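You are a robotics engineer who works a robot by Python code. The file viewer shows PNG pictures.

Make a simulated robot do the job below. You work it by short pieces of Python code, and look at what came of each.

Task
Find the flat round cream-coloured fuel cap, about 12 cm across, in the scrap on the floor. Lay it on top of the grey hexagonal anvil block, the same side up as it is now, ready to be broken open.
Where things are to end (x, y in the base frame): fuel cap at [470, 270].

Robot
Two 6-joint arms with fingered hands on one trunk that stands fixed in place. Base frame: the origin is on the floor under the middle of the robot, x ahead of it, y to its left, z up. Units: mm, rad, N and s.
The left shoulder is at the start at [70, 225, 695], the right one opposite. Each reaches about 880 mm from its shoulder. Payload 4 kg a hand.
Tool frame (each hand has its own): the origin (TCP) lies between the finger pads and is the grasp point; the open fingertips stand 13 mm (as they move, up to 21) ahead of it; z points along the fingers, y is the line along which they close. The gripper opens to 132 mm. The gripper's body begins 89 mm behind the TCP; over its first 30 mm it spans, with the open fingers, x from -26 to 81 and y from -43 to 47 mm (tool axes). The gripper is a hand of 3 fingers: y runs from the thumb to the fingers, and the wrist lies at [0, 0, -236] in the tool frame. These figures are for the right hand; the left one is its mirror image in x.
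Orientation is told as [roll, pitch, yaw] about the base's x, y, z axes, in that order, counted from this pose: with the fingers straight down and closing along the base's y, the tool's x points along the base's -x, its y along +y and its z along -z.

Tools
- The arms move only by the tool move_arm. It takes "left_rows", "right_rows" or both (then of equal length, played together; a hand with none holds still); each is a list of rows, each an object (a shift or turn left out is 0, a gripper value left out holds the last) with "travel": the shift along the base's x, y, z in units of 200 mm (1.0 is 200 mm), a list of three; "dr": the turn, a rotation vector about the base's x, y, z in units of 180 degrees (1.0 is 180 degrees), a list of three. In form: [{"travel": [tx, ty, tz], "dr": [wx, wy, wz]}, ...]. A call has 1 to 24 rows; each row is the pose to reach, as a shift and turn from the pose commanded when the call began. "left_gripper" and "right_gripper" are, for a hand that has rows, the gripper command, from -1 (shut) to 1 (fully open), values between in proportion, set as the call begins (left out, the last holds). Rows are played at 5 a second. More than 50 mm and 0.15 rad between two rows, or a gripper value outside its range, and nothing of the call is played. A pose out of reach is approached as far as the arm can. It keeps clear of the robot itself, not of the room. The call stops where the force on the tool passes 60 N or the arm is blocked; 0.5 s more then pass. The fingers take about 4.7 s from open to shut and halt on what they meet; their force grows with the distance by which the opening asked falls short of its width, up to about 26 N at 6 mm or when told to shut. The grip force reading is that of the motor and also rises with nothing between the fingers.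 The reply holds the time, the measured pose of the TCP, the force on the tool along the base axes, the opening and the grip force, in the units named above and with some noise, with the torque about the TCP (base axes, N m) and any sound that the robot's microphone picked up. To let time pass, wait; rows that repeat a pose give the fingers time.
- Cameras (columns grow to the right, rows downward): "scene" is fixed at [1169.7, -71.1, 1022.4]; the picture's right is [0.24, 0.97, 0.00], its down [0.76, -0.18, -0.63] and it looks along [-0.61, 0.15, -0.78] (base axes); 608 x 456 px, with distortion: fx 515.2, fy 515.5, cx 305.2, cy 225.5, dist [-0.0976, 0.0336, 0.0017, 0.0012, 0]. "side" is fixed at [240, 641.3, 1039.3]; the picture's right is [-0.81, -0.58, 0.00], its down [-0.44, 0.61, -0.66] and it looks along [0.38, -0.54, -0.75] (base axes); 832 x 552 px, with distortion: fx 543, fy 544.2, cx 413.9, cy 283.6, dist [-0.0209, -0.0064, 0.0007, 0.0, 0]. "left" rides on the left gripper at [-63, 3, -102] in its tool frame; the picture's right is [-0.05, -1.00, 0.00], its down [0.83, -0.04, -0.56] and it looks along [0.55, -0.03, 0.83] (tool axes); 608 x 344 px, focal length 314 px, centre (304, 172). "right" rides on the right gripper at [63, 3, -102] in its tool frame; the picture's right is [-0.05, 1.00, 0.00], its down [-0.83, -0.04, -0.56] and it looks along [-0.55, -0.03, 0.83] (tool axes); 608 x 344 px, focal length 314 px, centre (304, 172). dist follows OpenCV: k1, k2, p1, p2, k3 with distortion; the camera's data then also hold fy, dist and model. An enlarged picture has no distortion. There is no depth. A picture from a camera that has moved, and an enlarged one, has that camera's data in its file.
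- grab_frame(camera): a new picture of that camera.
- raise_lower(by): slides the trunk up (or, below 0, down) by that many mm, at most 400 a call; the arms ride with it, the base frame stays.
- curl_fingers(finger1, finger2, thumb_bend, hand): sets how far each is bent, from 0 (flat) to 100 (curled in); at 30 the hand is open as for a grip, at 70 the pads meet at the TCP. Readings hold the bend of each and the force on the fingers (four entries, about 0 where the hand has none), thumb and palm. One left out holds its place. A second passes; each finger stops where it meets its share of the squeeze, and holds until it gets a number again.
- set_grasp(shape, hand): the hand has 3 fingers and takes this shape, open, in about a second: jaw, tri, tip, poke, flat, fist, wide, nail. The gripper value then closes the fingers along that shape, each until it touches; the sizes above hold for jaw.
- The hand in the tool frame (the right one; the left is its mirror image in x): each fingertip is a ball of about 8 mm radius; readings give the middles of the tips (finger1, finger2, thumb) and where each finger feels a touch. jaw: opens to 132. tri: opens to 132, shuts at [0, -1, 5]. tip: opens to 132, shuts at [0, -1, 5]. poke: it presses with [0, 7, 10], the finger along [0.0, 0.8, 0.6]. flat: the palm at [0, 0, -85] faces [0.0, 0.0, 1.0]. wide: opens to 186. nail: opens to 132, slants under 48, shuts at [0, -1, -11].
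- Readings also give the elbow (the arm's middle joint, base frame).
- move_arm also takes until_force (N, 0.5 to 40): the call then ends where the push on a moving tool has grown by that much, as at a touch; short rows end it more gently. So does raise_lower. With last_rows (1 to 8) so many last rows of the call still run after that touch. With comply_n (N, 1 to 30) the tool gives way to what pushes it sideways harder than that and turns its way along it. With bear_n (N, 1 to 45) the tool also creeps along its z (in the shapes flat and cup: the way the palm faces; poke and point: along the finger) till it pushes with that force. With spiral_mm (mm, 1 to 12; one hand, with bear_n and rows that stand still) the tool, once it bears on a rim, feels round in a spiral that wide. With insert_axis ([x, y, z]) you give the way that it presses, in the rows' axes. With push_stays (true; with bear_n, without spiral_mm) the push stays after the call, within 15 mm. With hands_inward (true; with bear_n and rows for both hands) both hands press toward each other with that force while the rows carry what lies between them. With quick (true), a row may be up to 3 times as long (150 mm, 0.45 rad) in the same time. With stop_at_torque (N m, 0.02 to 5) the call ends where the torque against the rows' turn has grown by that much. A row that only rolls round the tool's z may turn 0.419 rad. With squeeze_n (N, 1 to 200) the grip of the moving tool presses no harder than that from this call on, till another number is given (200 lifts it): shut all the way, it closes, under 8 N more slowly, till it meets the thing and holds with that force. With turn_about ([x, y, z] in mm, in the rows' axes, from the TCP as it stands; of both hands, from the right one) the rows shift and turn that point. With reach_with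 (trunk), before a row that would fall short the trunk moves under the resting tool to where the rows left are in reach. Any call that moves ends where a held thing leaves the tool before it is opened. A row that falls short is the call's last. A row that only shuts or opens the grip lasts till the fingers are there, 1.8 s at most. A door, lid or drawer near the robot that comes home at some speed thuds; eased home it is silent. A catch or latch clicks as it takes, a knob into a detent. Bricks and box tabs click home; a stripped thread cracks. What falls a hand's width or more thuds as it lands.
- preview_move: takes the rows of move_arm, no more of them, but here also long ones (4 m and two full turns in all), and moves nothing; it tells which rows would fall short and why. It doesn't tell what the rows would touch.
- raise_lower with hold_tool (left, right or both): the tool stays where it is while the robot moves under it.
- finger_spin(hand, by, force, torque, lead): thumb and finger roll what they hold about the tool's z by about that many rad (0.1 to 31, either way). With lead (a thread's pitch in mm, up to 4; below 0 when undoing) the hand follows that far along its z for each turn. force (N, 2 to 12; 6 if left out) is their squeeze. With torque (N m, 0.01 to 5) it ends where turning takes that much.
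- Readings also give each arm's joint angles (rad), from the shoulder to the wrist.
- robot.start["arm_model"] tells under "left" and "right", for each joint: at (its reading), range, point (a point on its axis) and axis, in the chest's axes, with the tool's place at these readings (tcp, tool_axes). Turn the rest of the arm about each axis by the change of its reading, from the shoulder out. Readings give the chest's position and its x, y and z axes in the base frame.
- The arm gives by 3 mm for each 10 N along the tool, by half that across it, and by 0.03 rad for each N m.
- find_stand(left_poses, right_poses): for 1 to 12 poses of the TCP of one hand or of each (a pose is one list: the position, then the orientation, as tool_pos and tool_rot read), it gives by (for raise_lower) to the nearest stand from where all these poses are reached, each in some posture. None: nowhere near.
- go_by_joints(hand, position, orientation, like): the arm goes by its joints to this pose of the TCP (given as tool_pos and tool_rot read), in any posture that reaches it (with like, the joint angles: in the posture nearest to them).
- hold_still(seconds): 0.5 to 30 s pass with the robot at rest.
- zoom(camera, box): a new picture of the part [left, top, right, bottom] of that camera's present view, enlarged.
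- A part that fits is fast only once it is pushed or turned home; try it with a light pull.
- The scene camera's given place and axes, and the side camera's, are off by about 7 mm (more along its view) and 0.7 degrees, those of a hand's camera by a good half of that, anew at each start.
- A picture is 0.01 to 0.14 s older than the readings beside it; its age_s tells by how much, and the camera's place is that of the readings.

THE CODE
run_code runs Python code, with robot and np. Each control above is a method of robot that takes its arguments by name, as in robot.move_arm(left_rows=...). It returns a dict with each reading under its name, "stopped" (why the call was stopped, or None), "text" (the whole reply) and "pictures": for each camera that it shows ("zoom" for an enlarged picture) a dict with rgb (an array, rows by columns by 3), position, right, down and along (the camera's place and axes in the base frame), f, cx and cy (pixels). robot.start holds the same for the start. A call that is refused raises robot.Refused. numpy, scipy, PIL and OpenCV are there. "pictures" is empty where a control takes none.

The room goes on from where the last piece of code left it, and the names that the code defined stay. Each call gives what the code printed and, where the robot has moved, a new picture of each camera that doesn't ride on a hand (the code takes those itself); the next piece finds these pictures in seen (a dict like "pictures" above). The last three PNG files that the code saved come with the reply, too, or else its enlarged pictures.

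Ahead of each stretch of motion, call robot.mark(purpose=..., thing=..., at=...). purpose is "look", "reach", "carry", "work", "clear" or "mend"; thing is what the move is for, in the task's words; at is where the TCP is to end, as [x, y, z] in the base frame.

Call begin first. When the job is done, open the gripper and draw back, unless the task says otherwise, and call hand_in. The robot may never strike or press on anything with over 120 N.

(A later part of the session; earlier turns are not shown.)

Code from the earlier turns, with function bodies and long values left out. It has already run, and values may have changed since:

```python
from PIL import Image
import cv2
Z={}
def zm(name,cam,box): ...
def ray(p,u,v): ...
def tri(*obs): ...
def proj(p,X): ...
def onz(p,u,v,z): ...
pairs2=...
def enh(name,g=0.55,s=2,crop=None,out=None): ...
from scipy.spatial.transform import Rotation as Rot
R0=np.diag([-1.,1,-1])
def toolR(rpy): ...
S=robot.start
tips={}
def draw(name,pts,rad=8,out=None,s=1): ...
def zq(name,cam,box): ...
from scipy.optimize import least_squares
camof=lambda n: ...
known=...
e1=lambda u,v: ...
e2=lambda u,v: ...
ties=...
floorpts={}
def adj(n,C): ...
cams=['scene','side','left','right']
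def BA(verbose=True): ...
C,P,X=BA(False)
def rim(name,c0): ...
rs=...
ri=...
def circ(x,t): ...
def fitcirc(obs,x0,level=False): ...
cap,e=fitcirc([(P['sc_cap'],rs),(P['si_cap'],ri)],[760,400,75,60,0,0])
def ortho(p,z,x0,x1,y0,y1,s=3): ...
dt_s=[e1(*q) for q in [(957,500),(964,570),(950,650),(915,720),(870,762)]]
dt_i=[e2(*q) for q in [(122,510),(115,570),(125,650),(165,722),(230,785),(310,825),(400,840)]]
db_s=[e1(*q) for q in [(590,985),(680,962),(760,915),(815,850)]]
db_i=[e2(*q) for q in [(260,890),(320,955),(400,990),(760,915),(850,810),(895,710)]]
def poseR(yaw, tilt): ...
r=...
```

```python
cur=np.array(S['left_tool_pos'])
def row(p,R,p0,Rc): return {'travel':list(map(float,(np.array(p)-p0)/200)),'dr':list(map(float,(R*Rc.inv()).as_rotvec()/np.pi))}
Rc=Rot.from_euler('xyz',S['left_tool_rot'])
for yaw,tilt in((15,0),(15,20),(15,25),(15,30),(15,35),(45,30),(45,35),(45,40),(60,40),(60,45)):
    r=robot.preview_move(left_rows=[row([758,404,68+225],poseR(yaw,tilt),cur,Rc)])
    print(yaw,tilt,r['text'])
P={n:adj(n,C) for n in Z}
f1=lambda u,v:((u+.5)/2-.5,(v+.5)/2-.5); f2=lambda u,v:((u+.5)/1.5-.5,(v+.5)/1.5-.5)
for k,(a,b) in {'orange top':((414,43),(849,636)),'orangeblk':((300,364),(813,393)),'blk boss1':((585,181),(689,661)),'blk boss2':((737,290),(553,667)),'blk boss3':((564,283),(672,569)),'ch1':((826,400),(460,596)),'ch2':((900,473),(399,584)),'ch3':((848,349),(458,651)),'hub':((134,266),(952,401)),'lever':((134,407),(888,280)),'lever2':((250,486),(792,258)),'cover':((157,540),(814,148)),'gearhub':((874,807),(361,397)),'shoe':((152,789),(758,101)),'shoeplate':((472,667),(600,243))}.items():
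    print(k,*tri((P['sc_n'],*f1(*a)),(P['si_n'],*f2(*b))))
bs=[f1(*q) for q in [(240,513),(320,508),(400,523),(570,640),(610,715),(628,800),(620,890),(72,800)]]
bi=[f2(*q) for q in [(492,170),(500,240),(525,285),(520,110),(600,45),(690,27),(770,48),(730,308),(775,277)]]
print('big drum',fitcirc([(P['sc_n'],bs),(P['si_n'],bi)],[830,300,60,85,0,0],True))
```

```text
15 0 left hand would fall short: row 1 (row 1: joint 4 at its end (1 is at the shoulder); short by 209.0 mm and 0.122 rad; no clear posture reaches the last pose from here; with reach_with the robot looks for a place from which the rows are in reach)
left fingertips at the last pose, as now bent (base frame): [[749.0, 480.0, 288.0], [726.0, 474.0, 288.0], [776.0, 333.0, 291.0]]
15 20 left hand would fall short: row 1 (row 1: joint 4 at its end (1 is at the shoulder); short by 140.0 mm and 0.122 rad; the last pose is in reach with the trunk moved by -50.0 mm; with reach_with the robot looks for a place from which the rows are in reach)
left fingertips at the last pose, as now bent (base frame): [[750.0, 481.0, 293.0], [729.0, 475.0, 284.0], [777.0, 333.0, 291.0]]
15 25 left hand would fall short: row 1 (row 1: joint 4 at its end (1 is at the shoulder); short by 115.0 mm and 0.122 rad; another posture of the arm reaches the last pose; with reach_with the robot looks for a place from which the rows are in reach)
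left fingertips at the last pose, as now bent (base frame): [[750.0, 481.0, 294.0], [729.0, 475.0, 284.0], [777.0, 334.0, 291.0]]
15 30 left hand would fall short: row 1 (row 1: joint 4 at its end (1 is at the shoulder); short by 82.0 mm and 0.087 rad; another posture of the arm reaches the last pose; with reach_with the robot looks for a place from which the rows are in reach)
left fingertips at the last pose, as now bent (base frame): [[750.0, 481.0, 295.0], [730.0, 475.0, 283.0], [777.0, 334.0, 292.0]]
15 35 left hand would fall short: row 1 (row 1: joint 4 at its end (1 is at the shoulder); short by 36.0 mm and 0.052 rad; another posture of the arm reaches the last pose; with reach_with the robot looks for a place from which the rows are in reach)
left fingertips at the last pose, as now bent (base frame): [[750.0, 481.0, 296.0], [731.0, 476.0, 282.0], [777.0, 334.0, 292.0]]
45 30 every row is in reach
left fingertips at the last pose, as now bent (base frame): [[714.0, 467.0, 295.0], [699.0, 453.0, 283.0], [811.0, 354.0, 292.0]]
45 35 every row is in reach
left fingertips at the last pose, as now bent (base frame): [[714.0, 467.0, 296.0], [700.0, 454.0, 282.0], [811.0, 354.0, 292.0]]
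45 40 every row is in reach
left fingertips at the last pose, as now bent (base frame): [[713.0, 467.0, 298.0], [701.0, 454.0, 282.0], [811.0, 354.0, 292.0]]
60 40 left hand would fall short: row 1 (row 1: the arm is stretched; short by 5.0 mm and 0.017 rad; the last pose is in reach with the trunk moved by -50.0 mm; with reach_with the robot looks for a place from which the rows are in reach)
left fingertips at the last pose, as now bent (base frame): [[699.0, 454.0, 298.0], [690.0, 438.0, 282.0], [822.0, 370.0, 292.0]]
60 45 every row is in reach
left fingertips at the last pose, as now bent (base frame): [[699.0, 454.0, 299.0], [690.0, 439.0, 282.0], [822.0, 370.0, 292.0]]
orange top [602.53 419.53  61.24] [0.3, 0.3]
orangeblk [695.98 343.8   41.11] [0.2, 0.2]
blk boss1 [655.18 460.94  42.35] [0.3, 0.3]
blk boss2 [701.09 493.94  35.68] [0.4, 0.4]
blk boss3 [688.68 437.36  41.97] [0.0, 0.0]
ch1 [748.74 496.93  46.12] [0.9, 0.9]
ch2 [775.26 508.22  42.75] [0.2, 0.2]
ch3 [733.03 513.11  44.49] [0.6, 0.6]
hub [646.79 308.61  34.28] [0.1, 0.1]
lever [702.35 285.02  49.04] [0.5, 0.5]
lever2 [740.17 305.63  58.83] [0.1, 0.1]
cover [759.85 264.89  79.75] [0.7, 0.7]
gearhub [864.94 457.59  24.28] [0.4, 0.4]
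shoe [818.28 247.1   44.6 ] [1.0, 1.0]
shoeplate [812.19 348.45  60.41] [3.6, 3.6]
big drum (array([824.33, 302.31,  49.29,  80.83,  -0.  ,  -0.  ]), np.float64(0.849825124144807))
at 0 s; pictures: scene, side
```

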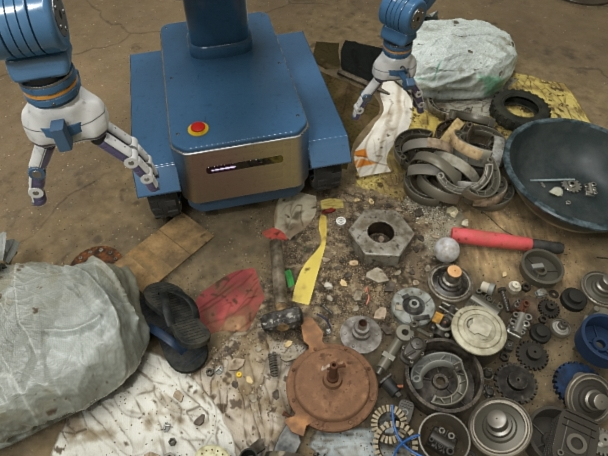

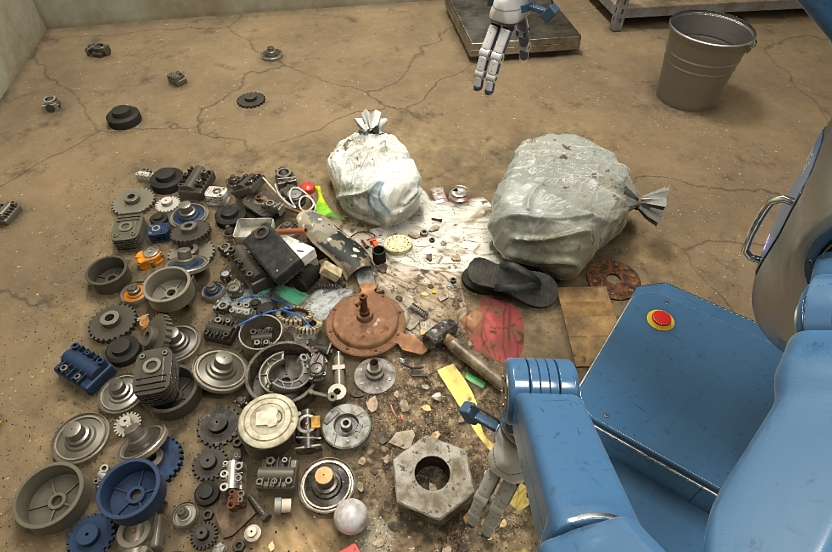

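```python
AM=robot.start['arm_model']['left']
def fk(q,chest=None,axes=None):
    chest=np.array(S['chest position'] if chest is None else chest);Ax=np.array(S['chest axes'] if axes is None else axes).T
    R=np.eye(3);t=np.zeros(3);pts=[]
    for i in range(7):
        a=np.array(AM['axis'][i]);p=np.array(AM['point'][i]);pts.append(R@p+t)
        if np.linalg.norm(a)<.5: continue
        Ri=Rot.from_rotvec(a/np.linalg.norm(a)*(q[i]-AM['at'][i])).as_matrix()
        t=R@(p-Ri@p)+t;R=R@Ri
    return chest+Ax@(R@np.array(AM['tcp'])+t),Ax@R@np.array(AM['tool_axes']).T,chest+np.array(pts)@Ax.T
q0=np.array(S['left_joint angles']);print(fk(q0))
for q4 in(.035,.1,.15,.2,.3,.4,.5,.6):
    q=q0.copy();q[3]=q4;pt=fk(q)[2];print(q4,np.linalg.norm(pt[5]-pt[1]))
sh=fk(q0)[2][1]-[0,0,228]
for yaw in(15,25,35,45,55):
    print(yaw,[(t,round(float(np.linalg.norm(np.array([758.5,404,67])+poseR(yaw,t).apply([0,0,236])-sh)))) for t in(24,27,30,33,36,39,42,45)])
zq('sc_s','scene',[0,240,200,456]); zq('si_s','side',[470,120,690,290]); zq('r_s','right',[0,0,300,170])
enh('sc_s',g=1.2,s=1.5);enh('si_s',g=1.2,s=1);enh('r_s',g=1.2,s=1.5)
```

```text
(array([296.72, 333.2 , 308.38]), array([[-1.  , -0.  ,  0.02],
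       [-0.  ,  1.  ,  0.  ],
       [-0.02,  0.  , -1.  ]]), array([[ 71.22, 154.1 , 695.52],
       [ 71.22, 224.1 , 695.52],
       [ 77.4 , 320.3 , 703.82],
       [115.88, 544.79, 705.11],
       [185.25, 490.88, 645.98],
       [292.26, 333.14, 544.7 ],
       [293.31, 333.2 , 489.67]]))
0.035 640.8851951787263
0.1 642.1311363495698
0.15 642.6281180153667
0.2 642.7234898638218
0.3 641.7094174870889
0.4 639.0914566290024
0.5 634.8761555199231
0.6 629.0740568022767
15 [(24, 642), (27, 633), (30, 624), (33, 616), (36, 609), (39, 602), (42, 597), (45, 592)]
25 [(24, 643), (27, 635), (30, 626), (33, 619), (36, 612), (39, 605), (42, 600), (45, 595)]
35 [(24, 648), (27, 640), (30, 632), (33, 625), (36, 619), (39, 613), (42, 608), (45, 604)]
45 [(24, 656), (27, 649), (30, 642), (33, 636), (36, 631), (39, 626), (42, 622), (45, 618)]
55 [(24, 666), (27, 661), (30, 655), (33, 650), (36, 646), (39, 643), (42, 640), (45, 638)]
at 0 s; pictures: sc_s_e.png, si_s_e.png, r_s_e.png
```

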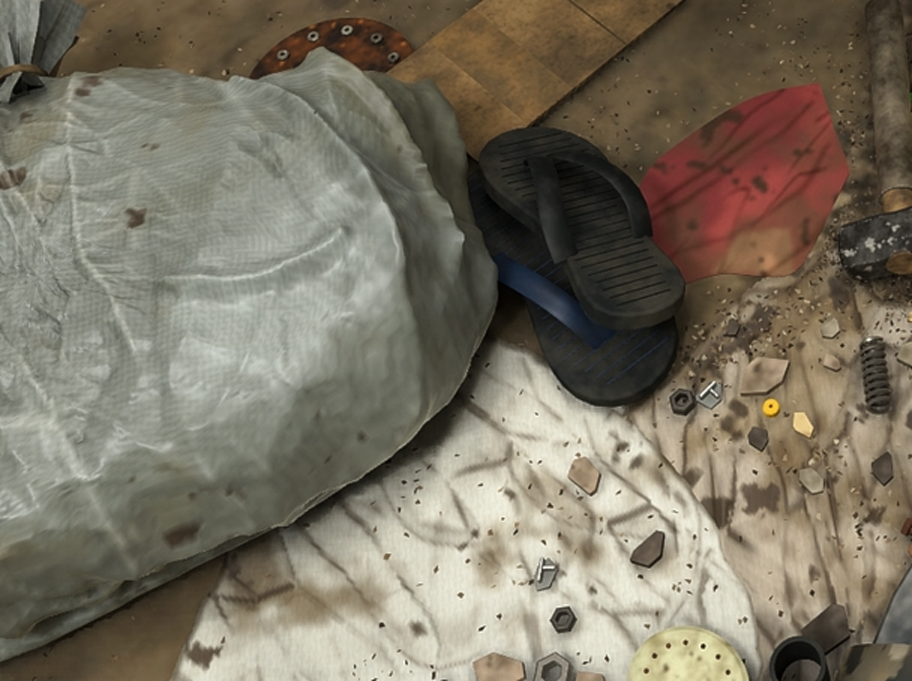

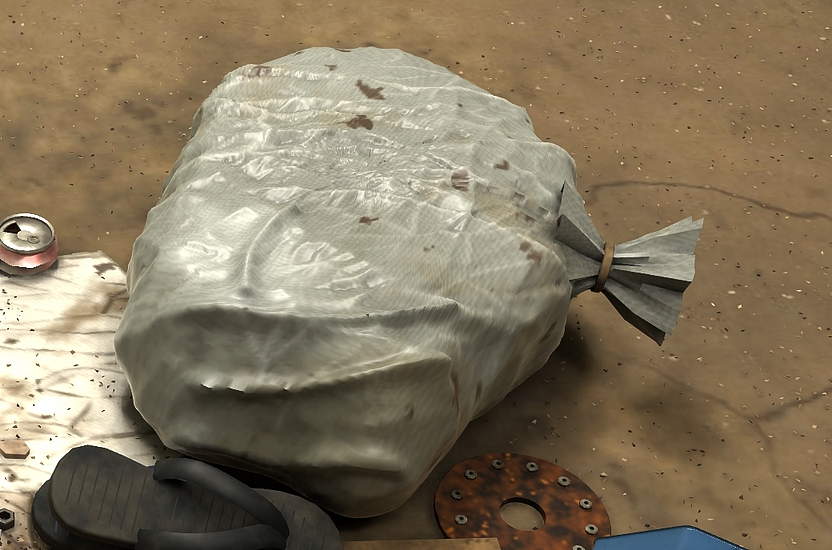

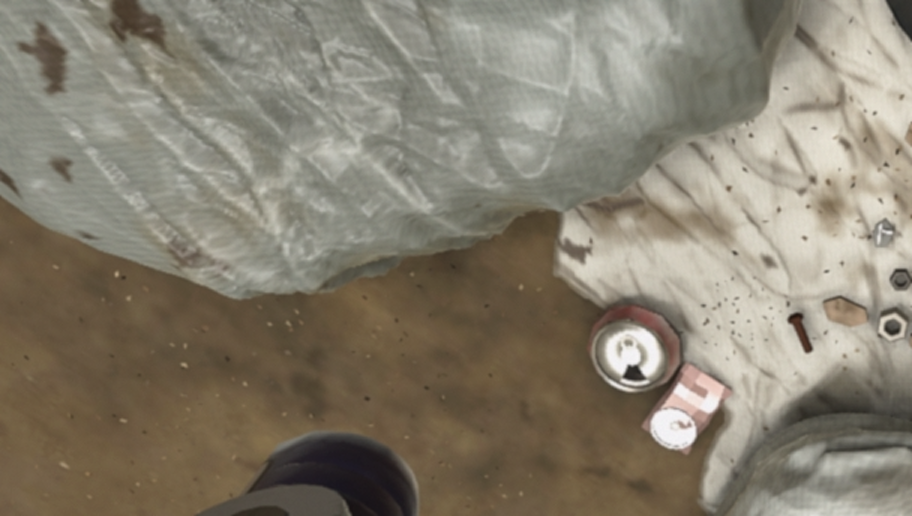

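```python
P={n:adj(n,C) for n in Z}
for k,(a,b) in {'stain':((135,217),(368,220)),'st2':((12,178),(460,180)),'ridge':((342,232),(246,292)),'ridge2':((160,279),(298,207)),'corner':((321,47),(457,302)),'st3':((88,85),(528,250)),'nut':((682,398),(5,517))}.items():
    print(k,*tri((P['sc_s'],*f2(*a)),(P['si_s'],*b)))
print(tri((P['r_s'],*f2(138,20)),(P['si_s'],360,123)),tri((P['r_s'],*f2(47,55)),(P['si_s'],370,91)),tri((P['r_s'],*f2(630,352)),(P['si_s'],25,233)))
def ik(p,Rr,q,dz=0):
    ch=np.array(S['chest position'])+[0,0,dz];Rt=Rr.as_matrix()@R0
    def res(x):
        qq=np.insert(x,2,0);a,R,_=fk(qq,ch);return np.r_[a-p,200*Rot.from_matrix(R@Rt.T).as_rotvec()]
    s=least_squares(res,np.delete(q,2));return np.insert(s.x,2,0),np.abs(s.fun).max()
def path(p0,Ra,p1,Rb,n,ease=True,bump=(0,0,0)):
    rv=(Rb*Ra.inv()).as_rotvec();out=[]
    for i in range(1,n+1):
        t=i/n;s=(0.5*t+0.5*(3*t*t-2*t**3)) if ease else t
        out.append((np.array(p0)+(np.array(p1)-p0)*s+np.array(bump)*4*s*(1-s),Rot.from_rotvec(rv*s)*Ra))
    return out
Rg=poseR(40,34)
pre=np.array([758.5,404,67])+Rg.apply([0,0,75])
print(pre)
pp=path(cur,Rc,pre+[0,0,228],Rg,14)
q=q0
for p,R in pp:
    q,e=ik(p,R,q);print(p,q,round(e,1),fk(q)[2][3])
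print(robot.preview_move(left_rows=[row(p,R,cur,Rc) for p,R in pp])['text'])
qg,e=ik(np.array([758.5,404,67]),Rg,q,-228);print(qg,e)
q=qg
for p,R in path(np.array([750,400,130]),Rg,[450,292,70],Rg,6):
    q,e=ik(p,R,q,-228);pt=fk(q,np.array(S['chest position'])-[0,0,228])[2];print(p,q,round(e,1),pt[3],pt[5])
```

```text
stain [ 563.88 -465.61  166.14] [0.1, 0.1]
st2 [ 522.72 -540.45  176.48] [0.5, 0.5]
ridge [ 602.83 -339.02  161.7 ] [0.6, 0.6]
ridge2 [ 614.74 -445.04  168.55] [0.1, 0.1]
corner [ 464.59 -356.91  197.77] [15.0, 15.0]
st3 [ 448.42 -507.72  164.1 ] [0.4, 0.4]
nut [ 691.77 -156.7    12.71] [0.4, 0.4]
(array([ 627.  , -585.33,  161.09]), [0.2, 0.2]) (array([ 640.  , -635.7 ,  159.51]), [1.0, 1.0]) (array([ 857.54, -443.2 ,   27.29]), [0.7, 0.7])
[726.37 377.04 129.18]
[320.15 335.09 304.47] [ 2.35  1.04  0.    2.33  1.17  0.7  -0.36] 0.0 [208.58 502.06 789.31]
[343.98 337.55 307.56] [ 2.33  0.91  0.    2.29  1.18  0.6  -0.26] 0.0 [235.07 479.12 809.71]
[372.44 340.49 311.25] [ 2.31  0.79  0.    2.23  1.2   0.51 -0.16] 0.0 [259.21 453.15 826.36]
[404.61 343.81 315.43] [ 2.29  0.68  0.    2.17  1.22  0.43 -0.06] 0.0 [280.37 425.92 838.52]
[439.58 347.42 319.96] [2.27 0.57 0.   2.09 1.25 0.37 0.03] 0.0 [298.61 399.03 845.91]
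[476.39 351.22 324.74] [2.24 0.48 0.   2.01 1.3  0.32 0.1 ] 0.0 [314.32 373.74 848.6 ]
[514.14 355.12 329.64] [2.2  0.4  0.   1.91 1.38 0.29 0.12] 0.0 [327.98 350.9  846.9 ]
[551.88 359.02 334.54] [2.17 0.34 0.   1.81 1.5  0.27 0.12] 0.0 [340.03 330.95 841.27]
[588.7  362.82 339.31] [2.12 0.28 0.   1.69 1.63 0.27 0.07] 0.0 [350.76 314.03 832.24]
[623.66 366.43 343.85] [2.07 0.24 0.   1.57 1.77 0.28 0.02] 0.0 [360.3  300.05 820.37]
[655.83 369.76 348.02] [ 2.02  0.2   0.    1.45  1.9   0.31 -0.04] 0.0 [368.63 288.79 806.36]
[684.3  372.7  351.72] [ 1.97  0.17  0.    1.32  2.01  0.34 -0.09] 0.0 [375.64 279.99 791.06]
[708.12 375.16 354.81] [ 1.92  0.15  0.    1.21  2.1   0.38 -0.13] 0.0 [381.18 273.38 775.63]
[726.37 377.04 357.18] [ 1.87  0.14  0.    1.11  2.16  0.41 -0.17] 0.0 [385.14 268.74 761.72]
every row is in reach
left fingertips at the last pose, as now bent (base frame): [[688.0, 444.0, 360.0], [672.0, 431.0, 347.0], [774.0, 322.0, 356.0]]
[ 1.54  0.16  0.    0.62  2.5   0.49 -0.52] 6.252776074688882e-12
[713.89 387.   122.78] [ 1.89  0.17  0.    1.17  2.05  0.38 -0.08] 0.0 [382.83 277.11 538.3 ] [612.62 302.04 318.73]
[661.11 368.   112.22] [1.98 0.15 0.   1.46 1.55 0.35 0.47] 0.0 [375.26 273.08 567.92] [559.82 283.04 308.16]
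[600. 346. 100.] [2.05 0.12 0.   1.72 1.09 0.41 1.  ] 0.0 [369.56 263.32 587.41] [498.69 261.06 295.94]
[538.89 324.    87.78] [2.07 0.06 0.   1.94 0.81 0.52 1.37] 0.0 [368.34 244.64 594.87] [437.57 239.07 283.72]
[486.11 305.    77.22] [ 2.06 -0.02  0.    2.11  0.66  0.62  1.64] 0.0 [370.33 217.1  591.63] [384.79 220.09 273.17]
[450. 292.  70.] [ 2.03 -0.11  0.    2.2   0.59  0.7   1.81] 0.0 [371.71 189.67 583.44] [348.68 207.09 265.95]
at 0 s; pictures: scene, side
```

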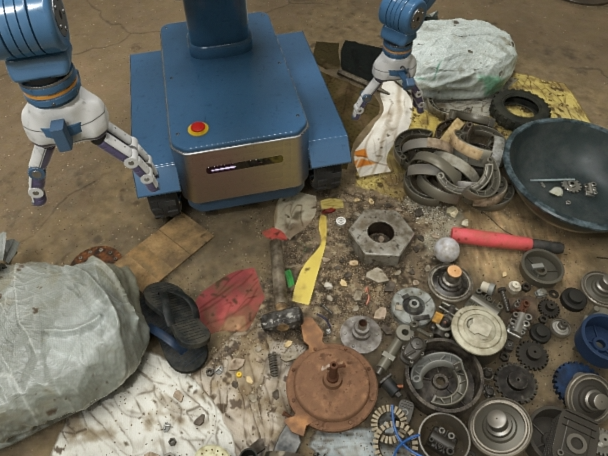

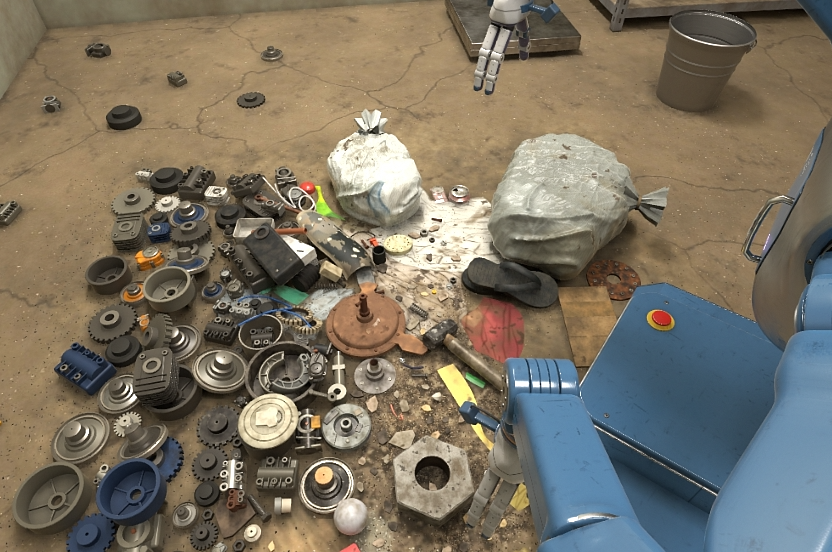

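```python
zq('sc_b','scene',[400,325,500,400]); zq('si_b','side',[222,332,352,420])
enh('sc_b',g=.7,s=2); enh('si_b',g=.7,s=1.5)
```

```text
at 0 s; pictures: sc_b_e.png, si_b_e.png
```

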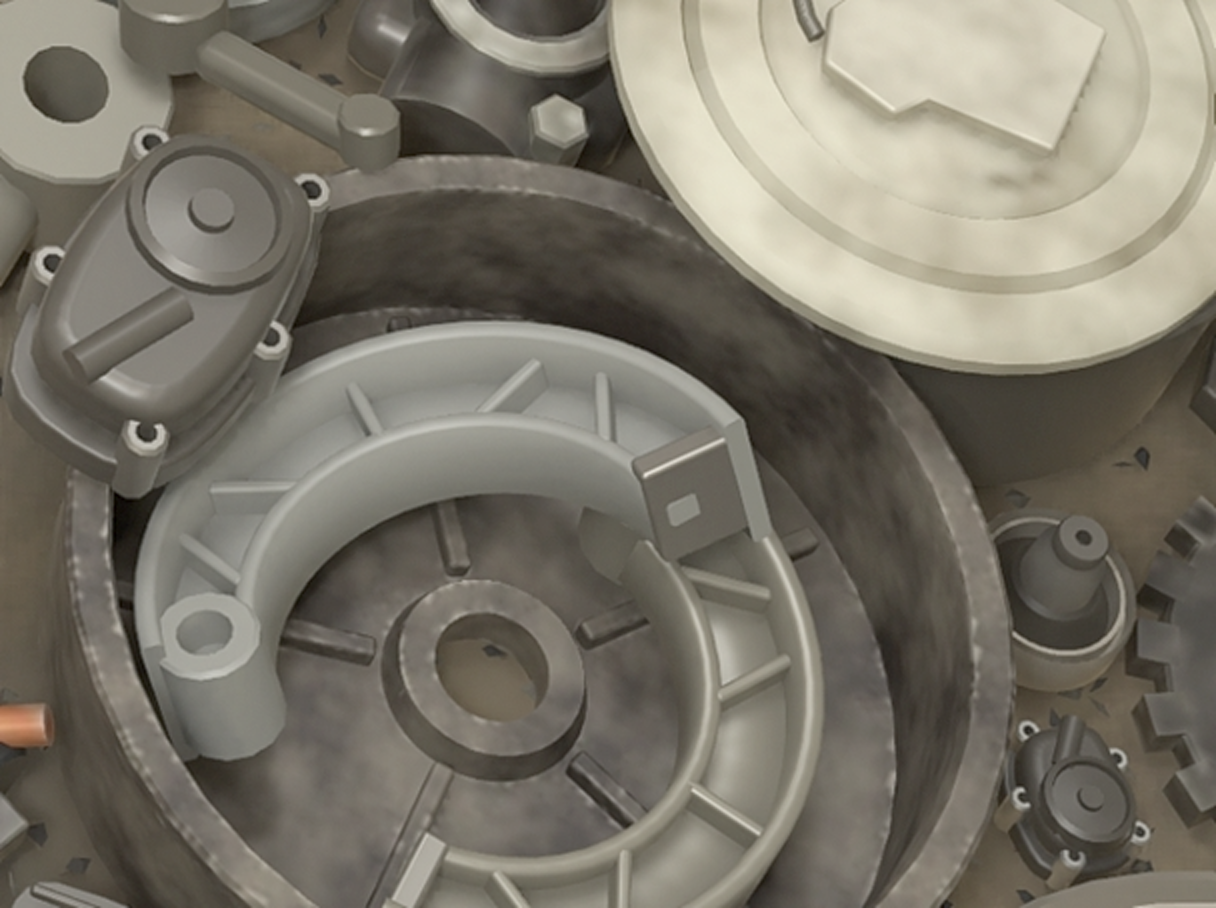

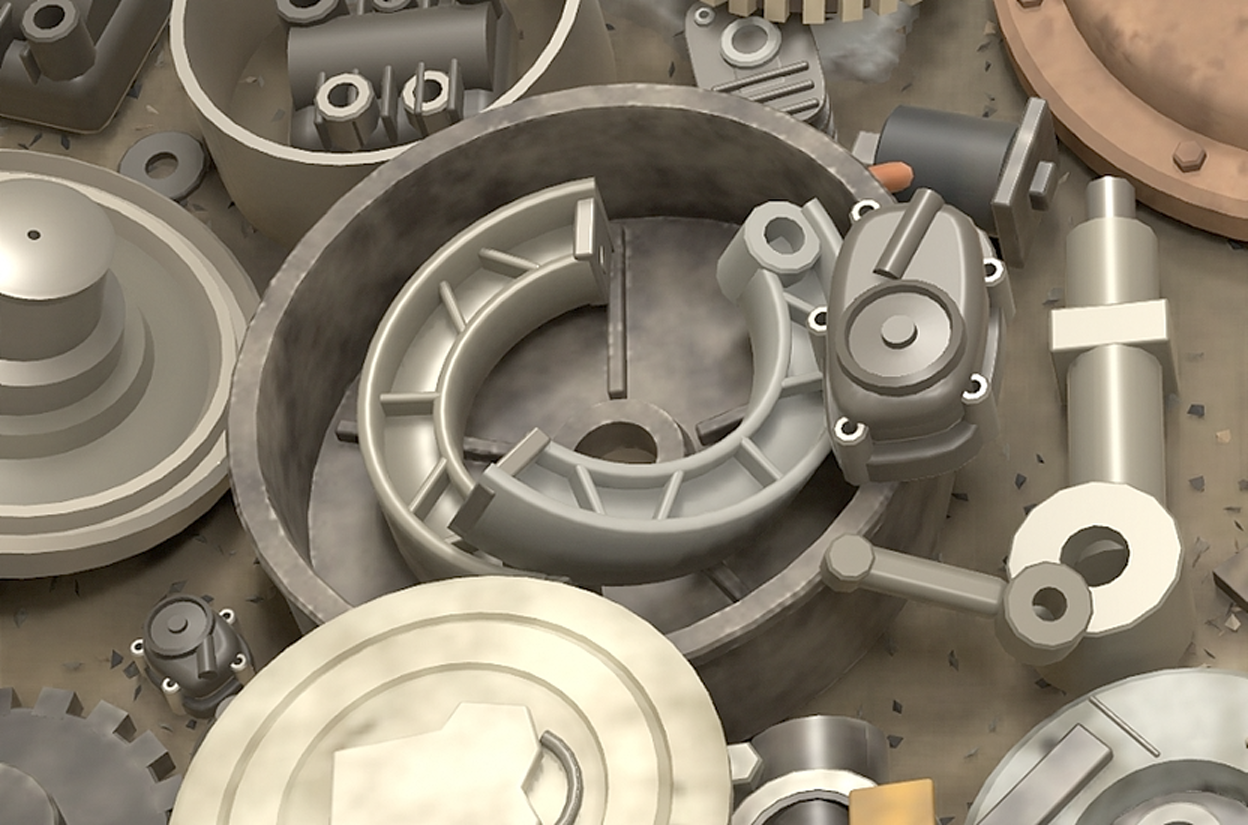

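```python
P={n:adj(n,C) for n in Z}
for k,(a,b) in {'plate in':((638,467),(541,434)),'shoe end':((735,423),(485,486)),'rib1':((602,376),(597,514)),'rib2':((536,364),(661,517)),'rib3':((353,386),(776,476)),'lever':((368,115),(848,556)),'boss':((205,632),(783,234))}.items():
    Xk,e=tri((P['sc_b'],*f1(*a)),(P['si_b'],*f2(*b)));d=Xk[:2]-cap[:2]
    print(k,Xk,e,round(np.linalg.norm(d),1),round(np.degrees(np.arctan2(d[1],d[0]))))
bs=[f1(*q) for q in [(420,155),(540,160),(640,190),(920,403),(985,520),(1015,660),(1000,790),(965,870),(63,560),(90,700),(170,840)]]
bi=[f2(*q) for q in [(227,440),(250,545),(300,615),(260,300),(370,172),(500,107),(640,84),(780,110),(740,645),(815,595)]]
print('big drum',fitcirc([(P['sc_b'],bs),(P['si_b'],bi)],[830,300,60,85,0,0],True))
```

```text
plate in [814.45 323.77  63.06] [0.6, 0.6] 97.8 -55
shoe end [812.46 341.52  67.16] [0.7, 0.7] 82.6 -49
rib1 [794.57 328.15  54.82] [0.9, 0.9] 84.0 -65
rib2 [786.77 319.36  48.7 ] [0.3, 0.3] 89.2 -72
rib3 [779.11 291.89  36.8 ] [0.8, 0.8] 114.0 -80
lever [740.4  305.58  59.81] [0.4, 0.4] 100.1 -100
boss [818.25 247.04  44.98] [0.4, 0.4] 168.0 -69
big drum (array([824.76, 302.59,  49.59,  80.38,  -0.  ,   0.  ]), np.float64(0.42863464856775896))
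at 0 s; pictures: none, as the robot has not moved
```

```python
for yaw,t in((28,28),(30,28),(30,30),(32,29),(34,30)):
    print(yaw,t,ik(np.array([758.5,404,70]),poseR(yaw,t),qg,-228)[0])
Rg=poseR(31,29)
pre=np.array([756,404,70])+Rg.apply([0,0,70]);print(pre)
def path2(p0,p1,n):
    out=[]
    for i in range(1,n+1):
        t=i/n;s=0.5*t+0.5*(3*t*t-2*t**3)
        out.append((p0+(p1-p0)*s,poseR(31*(1-(1-s)**2),29*s**1.6)))
    return out
for pp in(path(cur,Rc,pre+[0,0,228],Rg,14),path2(cur,pre+[0,0,228],14)):
    q=q0
    for p,R in pp:
        q,e=ik(p,R,q);print(p,q,round(e,1))
    print(robot.preview_move(left_rows=[row(p,R,cur,Rc) for p,R in pp])['text'])
```

```text
28 28 [ 1.54  0.21  0.    0.56  2.9   0.53 -1.11]
30 28 [ 1.53  0.21  0.    0.54  2.87  0.55 -1.05]
30 30 [ 1.57  0.2   0.    0.62  2.79  0.47 -0.97]
32 29 [ 1.54  0.2   0.    0.56  2.81  0.53 -0.96]
34 30 [ 1.55  0.19  0.    0.58  2.74  0.51 -0.86]
[726.91 386.52 131.22]
[320.18 335.49 304.56] [ 2.35  1.05  0.    2.32  1.18  0.71 -0.38] 0.0
[344.03 338.49 307.76] [ 2.34  0.93  0.    2.28  1.21  0.61 -0.31] 0.0
[372.53 342.06 311.59] [ 2.32  0.81  0.    2.22  1.26  0.51 -0.25] 0.0
[404.75 346.1  315.92] [ 2.3   0.7   0.    2.15  1.31  0.43 -0.21] 0.0
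[439.75 350.49 320.63] [ 2.27  0.61  0.    2.07  1.39  0.36 -0.19] 0.0
[476.61 355.12 325.58] [ 2.25  0.53  0.    1.98  1.5   0.3  -0.2 ] 0.0
[514.41 359.86 330.66] [ 2.21  0.46  0.    1.88  1.65  0.27 -0.26] 0.0
[552.2  364.6  335.74] [ 2.17  0.39  0.    1.77  1.82  0.25 -0.35] 0.0
[589.06 369.23 340.7 ] [ 2.13  0.34  0.    1.65  2.    0.24 -0.45] 0.0
[624.07 373.62 345.4 ] [ 2.08  0.3   0.    1.53  2.17  0.26 -0.54] 0.0
[656.28 377.66 349.73] [ 2.03  0.27  0.    1.4   2.3   0.28 -0.61] 0.0
[684.78 381.24 353.56] [ 1.98  0.24  0.    1.28  2.4   0.32 -0.66] 0.0
[708.63 384.23 356.77] [ 1.93  0.22  0.    1.17  2.47  0.35 -0.7 ] 0.0
[726.91 386.52 359.22] [ 1.88  0.21  0.    1.07  2.53  0.39 -0.72] 0.0
every row is in reach
left fingertips at the last pose, as now bent (base frame): [[699.0, 458.0, 361.0], [681.0, 448.0, 349.0], [765.0, 325.0, 358.0]]
[320.18 335.49 304.56] [ 2.35  1.02  0.    2.31  1.23  0.69 -0.39] 0.0
[344.03 338.49 307.76] [ 2.33  0.9   0.    2.25  1.33  0.58 -0.35] 0.0
[372.53 342.06 311.59] [ 2.31  0.78  0.    2.18  1.46  0.49 -0.35] 0.0
[404.75 346.1  315.92] [ 2.29  0.68  0.    2.1   1.61  0.41 -0.39] 0.0
[439.75 350.49 320.63] [ 2.26  0.59  0.    2.    1.8   0.36 -0.45] 0.0
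[476.61 355.12 325.58] [ 2.23  0.51  0.    1.91  1.99  0.33 -0.54] 0.0
[514.41 359.86 330.66] [ 2.2   0.45  0.    1.8   2.16  0.31 -0.62] 0.0
[552.2  364.6  335.74] [ 2.16  0.39  0.    1.69  2.29  0.31 -0.67] 0.0
[589.06 369.23 340.7 ] [ 2.11  0.34  0.    1.58  2.39  0.32 -0.7 ] 0.0
[624.07 373.62 345.4 ] [ 2.07  0.3   0.    1.47  2.45  0.33 -0.71] 0.0
[656.28 377.66 349.73] [ 2.02  0.26  0.    1.35  2.48  0.35 -0.71] 0.0
[684.78 381.24 353.56] [ 1.97  0.24  0.    1.25  2.5   0.36 -0.71] 0.0
[708.63 384.23 356.77] [ 1.92  0.22  0.    1.15  2.52  0.37 -0.71] 0.0
[726.91 386.52 359.22] [ 1.88  0.21  0.    1.07  2.53  0.39 -0.72] 0.0
every row is in reach
left fingertips at the last pose, as now bent (base frame): [[699.0, 458.0, 361.0], [681.0, 448.0, 349.0], [765.0, 325.0, 358.0]]
at 0 s; pictures: scene, side
```

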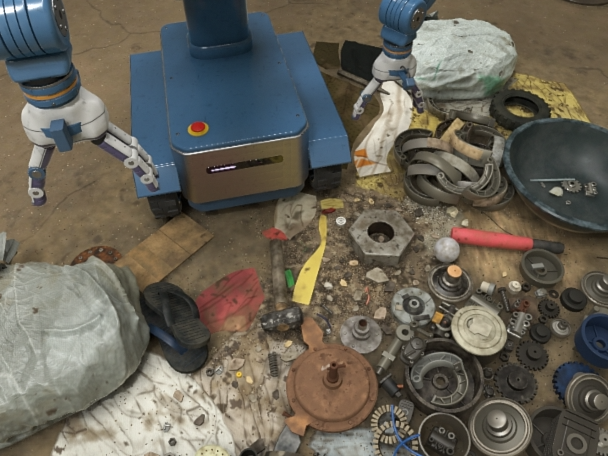

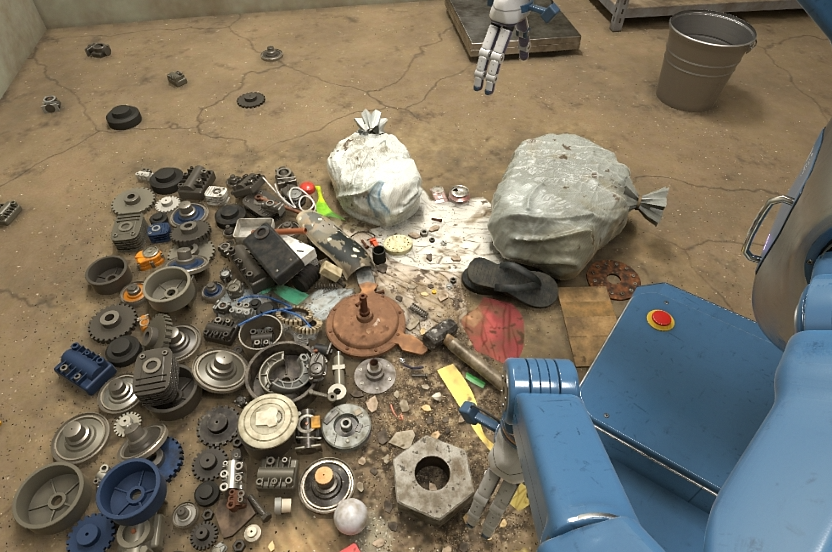

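```python
YAW,TILT=34,30
Rg=poseR(YAW,TILT)
pre=np.array([756,404,70])+Rg.apply([0,0,65])
pp=[]
for i in range(1,14):
    t=i/13;s=0.5*t+0.5*(3*t*t-2*t**3)
    pp.append((cur+(pre+[0,0,228]-cur)*s,poseR(YAW*(1-(1-s)**2),TILT*s**1.6)))
robot.mark(purpose='reach',thing='fuel cap',at=list(map(float,pre)))
r=robot.move_arm(left_rows=[row(p,R,cur,Rc) for p,R in pp])
print(r['text']); print(r['pictures'].keys())
r1=r
Z['l1']=robot.grab_frame(camera='left')['pictures']['left'];enh('l1',g=1,s=2)
```

```text
time: 3.7
left_tool_pos: [727.7, 388.9, 356.5]
left_tool_rot: [-0.015, -0.53, 0.592]
left_ft_force: [-0.2, 0.2, 0.9]
left_ft_torque: [-0.03, 0.0, 0.0]
left_grip_width: 131.8
left_grasp_force: 0.1
left_shape: jaw
left_bend: [30.0, 30.0, 30.0]
left_finger forces: [0.1, 0.0, 0.0, 0.0, 0.0, 0.0]
left_fingertips: [[-12.4, 73.9, 5.0], [11.8, 73.1, 4.2], [-0.1, -75.2, 4.5]]
left_joint angles: [1.934, 0.211, 0.0, 1.159, 2.335, 0.34, -0.487]
left_elbow: [378.7, 291.1, 777.4]
right_tool_pos: [660.4, -224.7, 549.1]
right_tool_rot: [0.001, 0.004, 0.001]
right_ft_force: [0.3, -0.6, -0.1]
right_ft_torque: [0.01, 0.02, -0.01]
right_grip_width: 132.0
right_grasp_force: 0.1
right_shape: jaw
right_bend: [30.0, 30.0, 30.0]
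right_finger forces: [0.0, 0.0, 0.1, 0.0, 0.0, 0.1]
right_fingertips: [[12.1, 74.5, 4.8], [-12.1, 73.5, 4.7], [-0.3, -75.6, 4.4]]
right_joint angles: [2.269, 0.0, 0.0, 1.045, 0.002, -1.206, -1.571]
right_elbow: [336.2, -227.0, 880.2]
left joints allow a turn about the tool's z of: [2.443, -3.491]
trunk travel left (down, up): [-228.0, 612.0]
chest position: [14.1, -0.8, 695.2]
chest axes: [[0.9998, 0.0001, -0.0192], [-0.0001, 1.0, 0.0], [0.0192, 0.0, 0.9998]]
dict_keys([])
at 4 s; pictures: scene, side, l1_e.png
```

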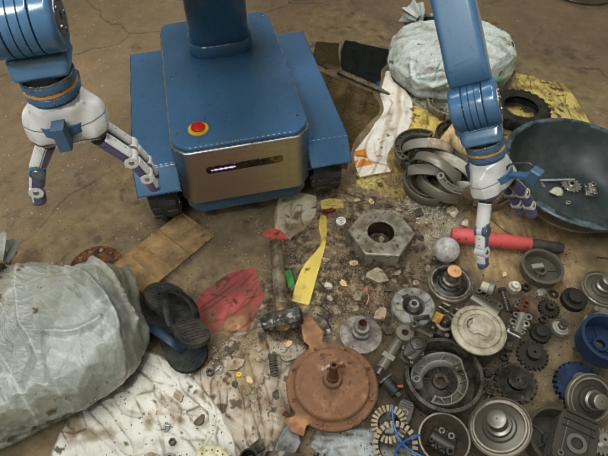

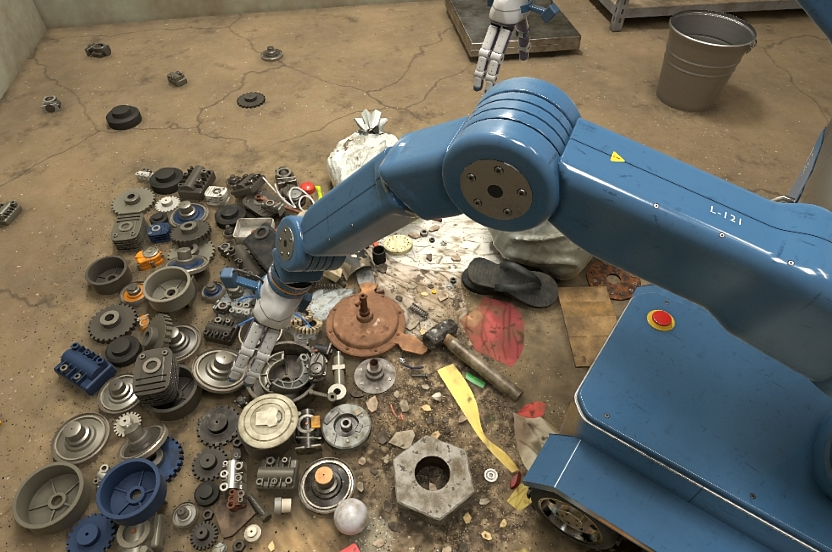

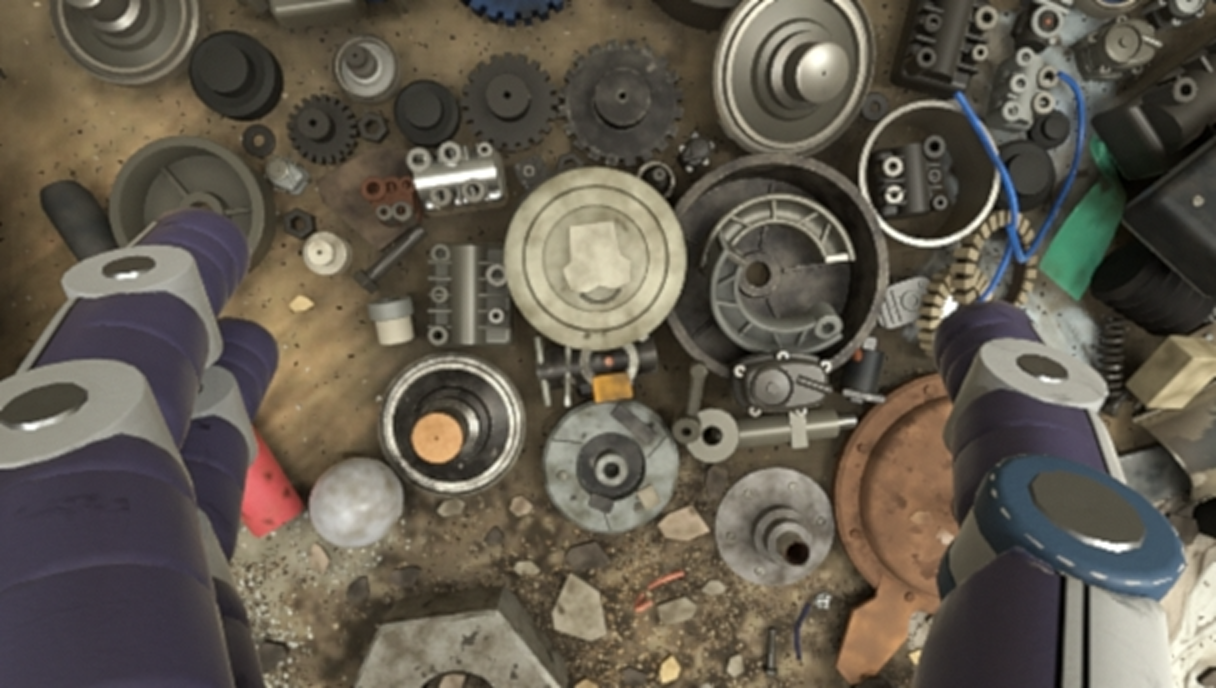

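```python
print('cap by hand cam',onz(Z['l1'],*f1(597,258),71.3),'anvil v2',onz(Z['l1'],*f1(380,627),47),'v1',onz(Z['l1'],*f1(497,608),47))
zq('l1c','left',[200,70,400,190]); zq('sc_1','scene',[450,190,570,280]); zq('si_1','side',[180,310,320,402])
def tipsof(r,h='left'): return np.array(r[h+'_tool_pos'])+np.array(r[h+'_fingertips'])@toolR(r[h+'_tool_rot']).T
t1=tipsof(r1)
if np.linalg.norm(onz(Z['l1'],*f1(597,258),71.3)-cap[:3])<15:
    robot.mark(purpose='reach',thing='fuel cap',at=list(map(float,pre)))
    r2=r=robot.raise_lower(by=-227)
    print(r['text'])
    Z['l2']=robot.grab_frame(camera='left')['pictures']['left'];enh('l2',g=1,s=2)
```

```text
cap by hand cam [756.29 407.1   71.3 ] anvil v2 [464.72 379.85  47.  ] v1 [521.75 321.88  47.  ]
time: 7.2
left_tool_pos: [726.4, 389.0, 129.7]
left_tool_rot: [-0.015, -0.532, 0.592]
left_ft_force: [-0.3, 0.9, -1.3]
left_ft_torque: [-0.01, 0.0, -0.02]
left_grip_width: 131.8
left_grasp_force: 0.0
left_shape: jaw
left_bend: [30.0, 30.0, 30.0]
left_finger forces: [0.0, 0.0, 0.0, 0.0, 0.0, 0.1]
left_fingertips: [[-12.4, 73.9, 5.0], [11.8, 73.1, 4.2], [-0.1, -75.2, 4.5]]
left_joint angles: [1.922, 0.206, 0.0, 1.133, 2.368, 0.351, -0.515]
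left_elbow: [376.7, 294.0, 547.6]
right_tool_pos: [659.7, -225.1, 323.5]
right_tool_rot: [0.001, 0.002, 0.001]
right_ft_force: [0.3, -0.4, -0.9]
right_ft_torque: [-0.01, -0.01, -0.01]
right_grip_width: 132.0
right_grasp_force: 0.0
right_shape: jaw
right_bend: [30.0, 30.0, 30.0]
right_finger forces: [0.1, 0.0, 0.0, 0.1, 0.0, 0.0]
right_fingertips: [[12.1, 74.5, 4.8], [-12.1, 73.5, 4.7], [-0.3, -75.6, 4.4]]
right_joint angles: [2.251, 0.0, 0.0, 1.016, 0.0, -1.22, -1.573]
right_elbow: [340.0, -224.3, 650.8]
trunk travel left (down, up): [-1.0, 839.0]
chest position: [9.2, 0.7, 468.9]
chest axes: [[0.9998, 0.0001, -0.0194], [-0.0001, 1.0, 0.0], [0.0194, 0.0, 0.9998]]
at 7 s; pictures: scene, side, l2_e.png
```

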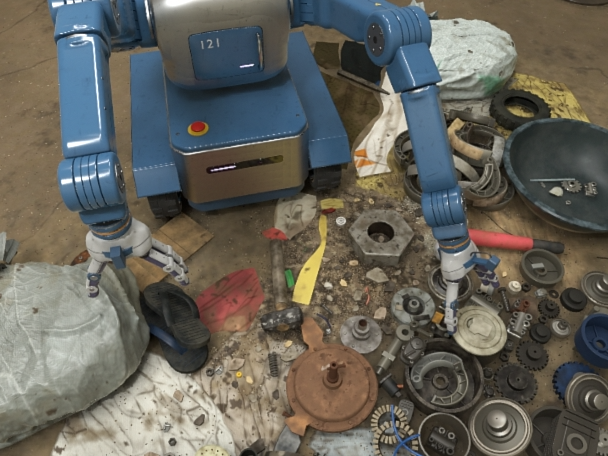

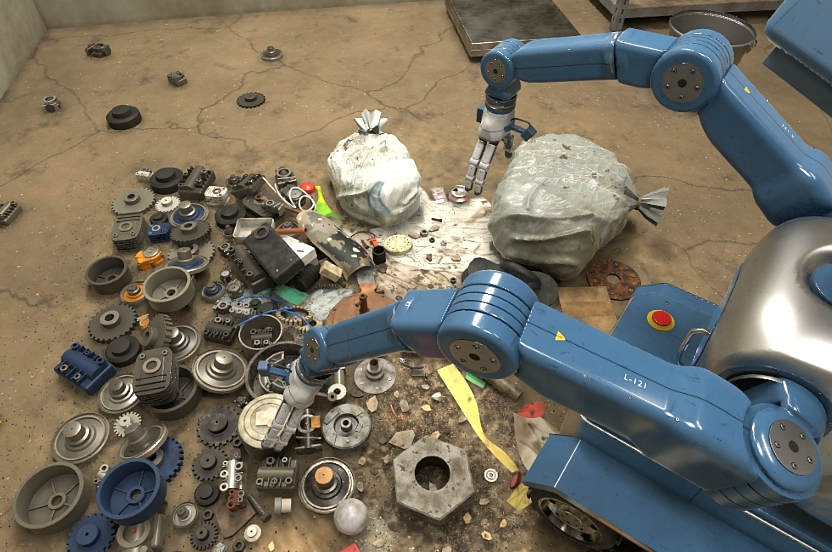

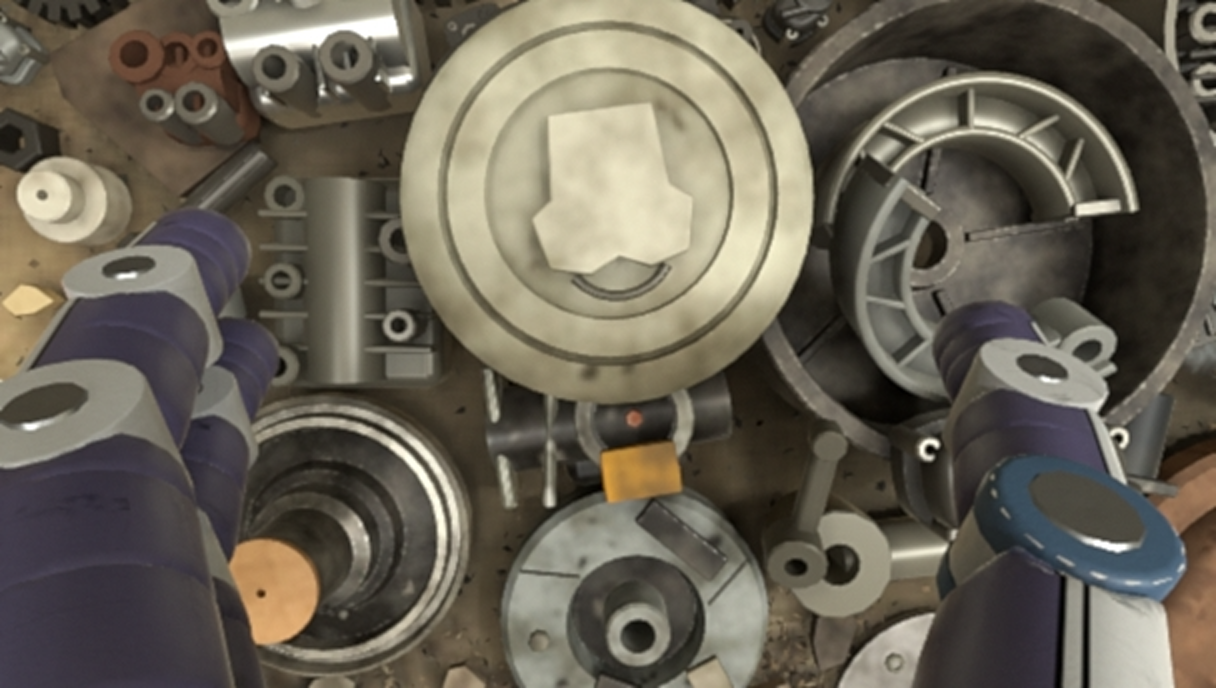

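```python
t2=tipsof(r2)
zq('sc_2','scene',[425,275,525,350]); zq('si_2','side',[205,375,343,467]); zq('l2c','left',[150,0,460,230])
P={n:adj(n,C) for n in Z}
def drawP(name,pts,rad=8,s=2,g=.8,extra=None):
    p=P[name];im=cv2.resize(((p['rgb']/255.)**g*255).astype(np.uint8),None,fx=s,fy=s,interpolation=cv2.INTER_CUBIC)
    for Xk in pts:
        uv=(proj(p,Xk)+.5)*s-.5;z=(Xk-p['position'])@p['along'];print(name,uv)
        cv2.circle(im,tuple(int(round(x)) for x in uv),int(s*p['f']*rad/z),(255,0,0),1)
    if extra is not None:
        for uv in (proj(p,extra)+.5)*s-.5: cv2.circle(im,tuple(int(round(x)) for x in uv),1,(0,255,0),-1)
    Image.fromarray(im).save(name+'_d.png')
ring=circ(cap,np.linspace(0,2*np.pi,60))
drawP('sc_2',t2,extra=ring);drawP('si_2',t2,s=1.5,extra=ring);drawP('l2',t2,extra=ring)
```

```text
sc_2 [866.05 114.95]
sc_2 [738.18  85.25]
sc_2 [342.65 644.76]
si_2 [538.33 630.71]
si_2 [657.47 655.64]
si_2 [743.96  -8.6 ]
l2 [195.56 235.58]
l2 [235.22 348.71]
l2 [980.61 330.49]
at 7 s; pictures: sc_2_d.png, si_2_d.png, l2_d.png
```

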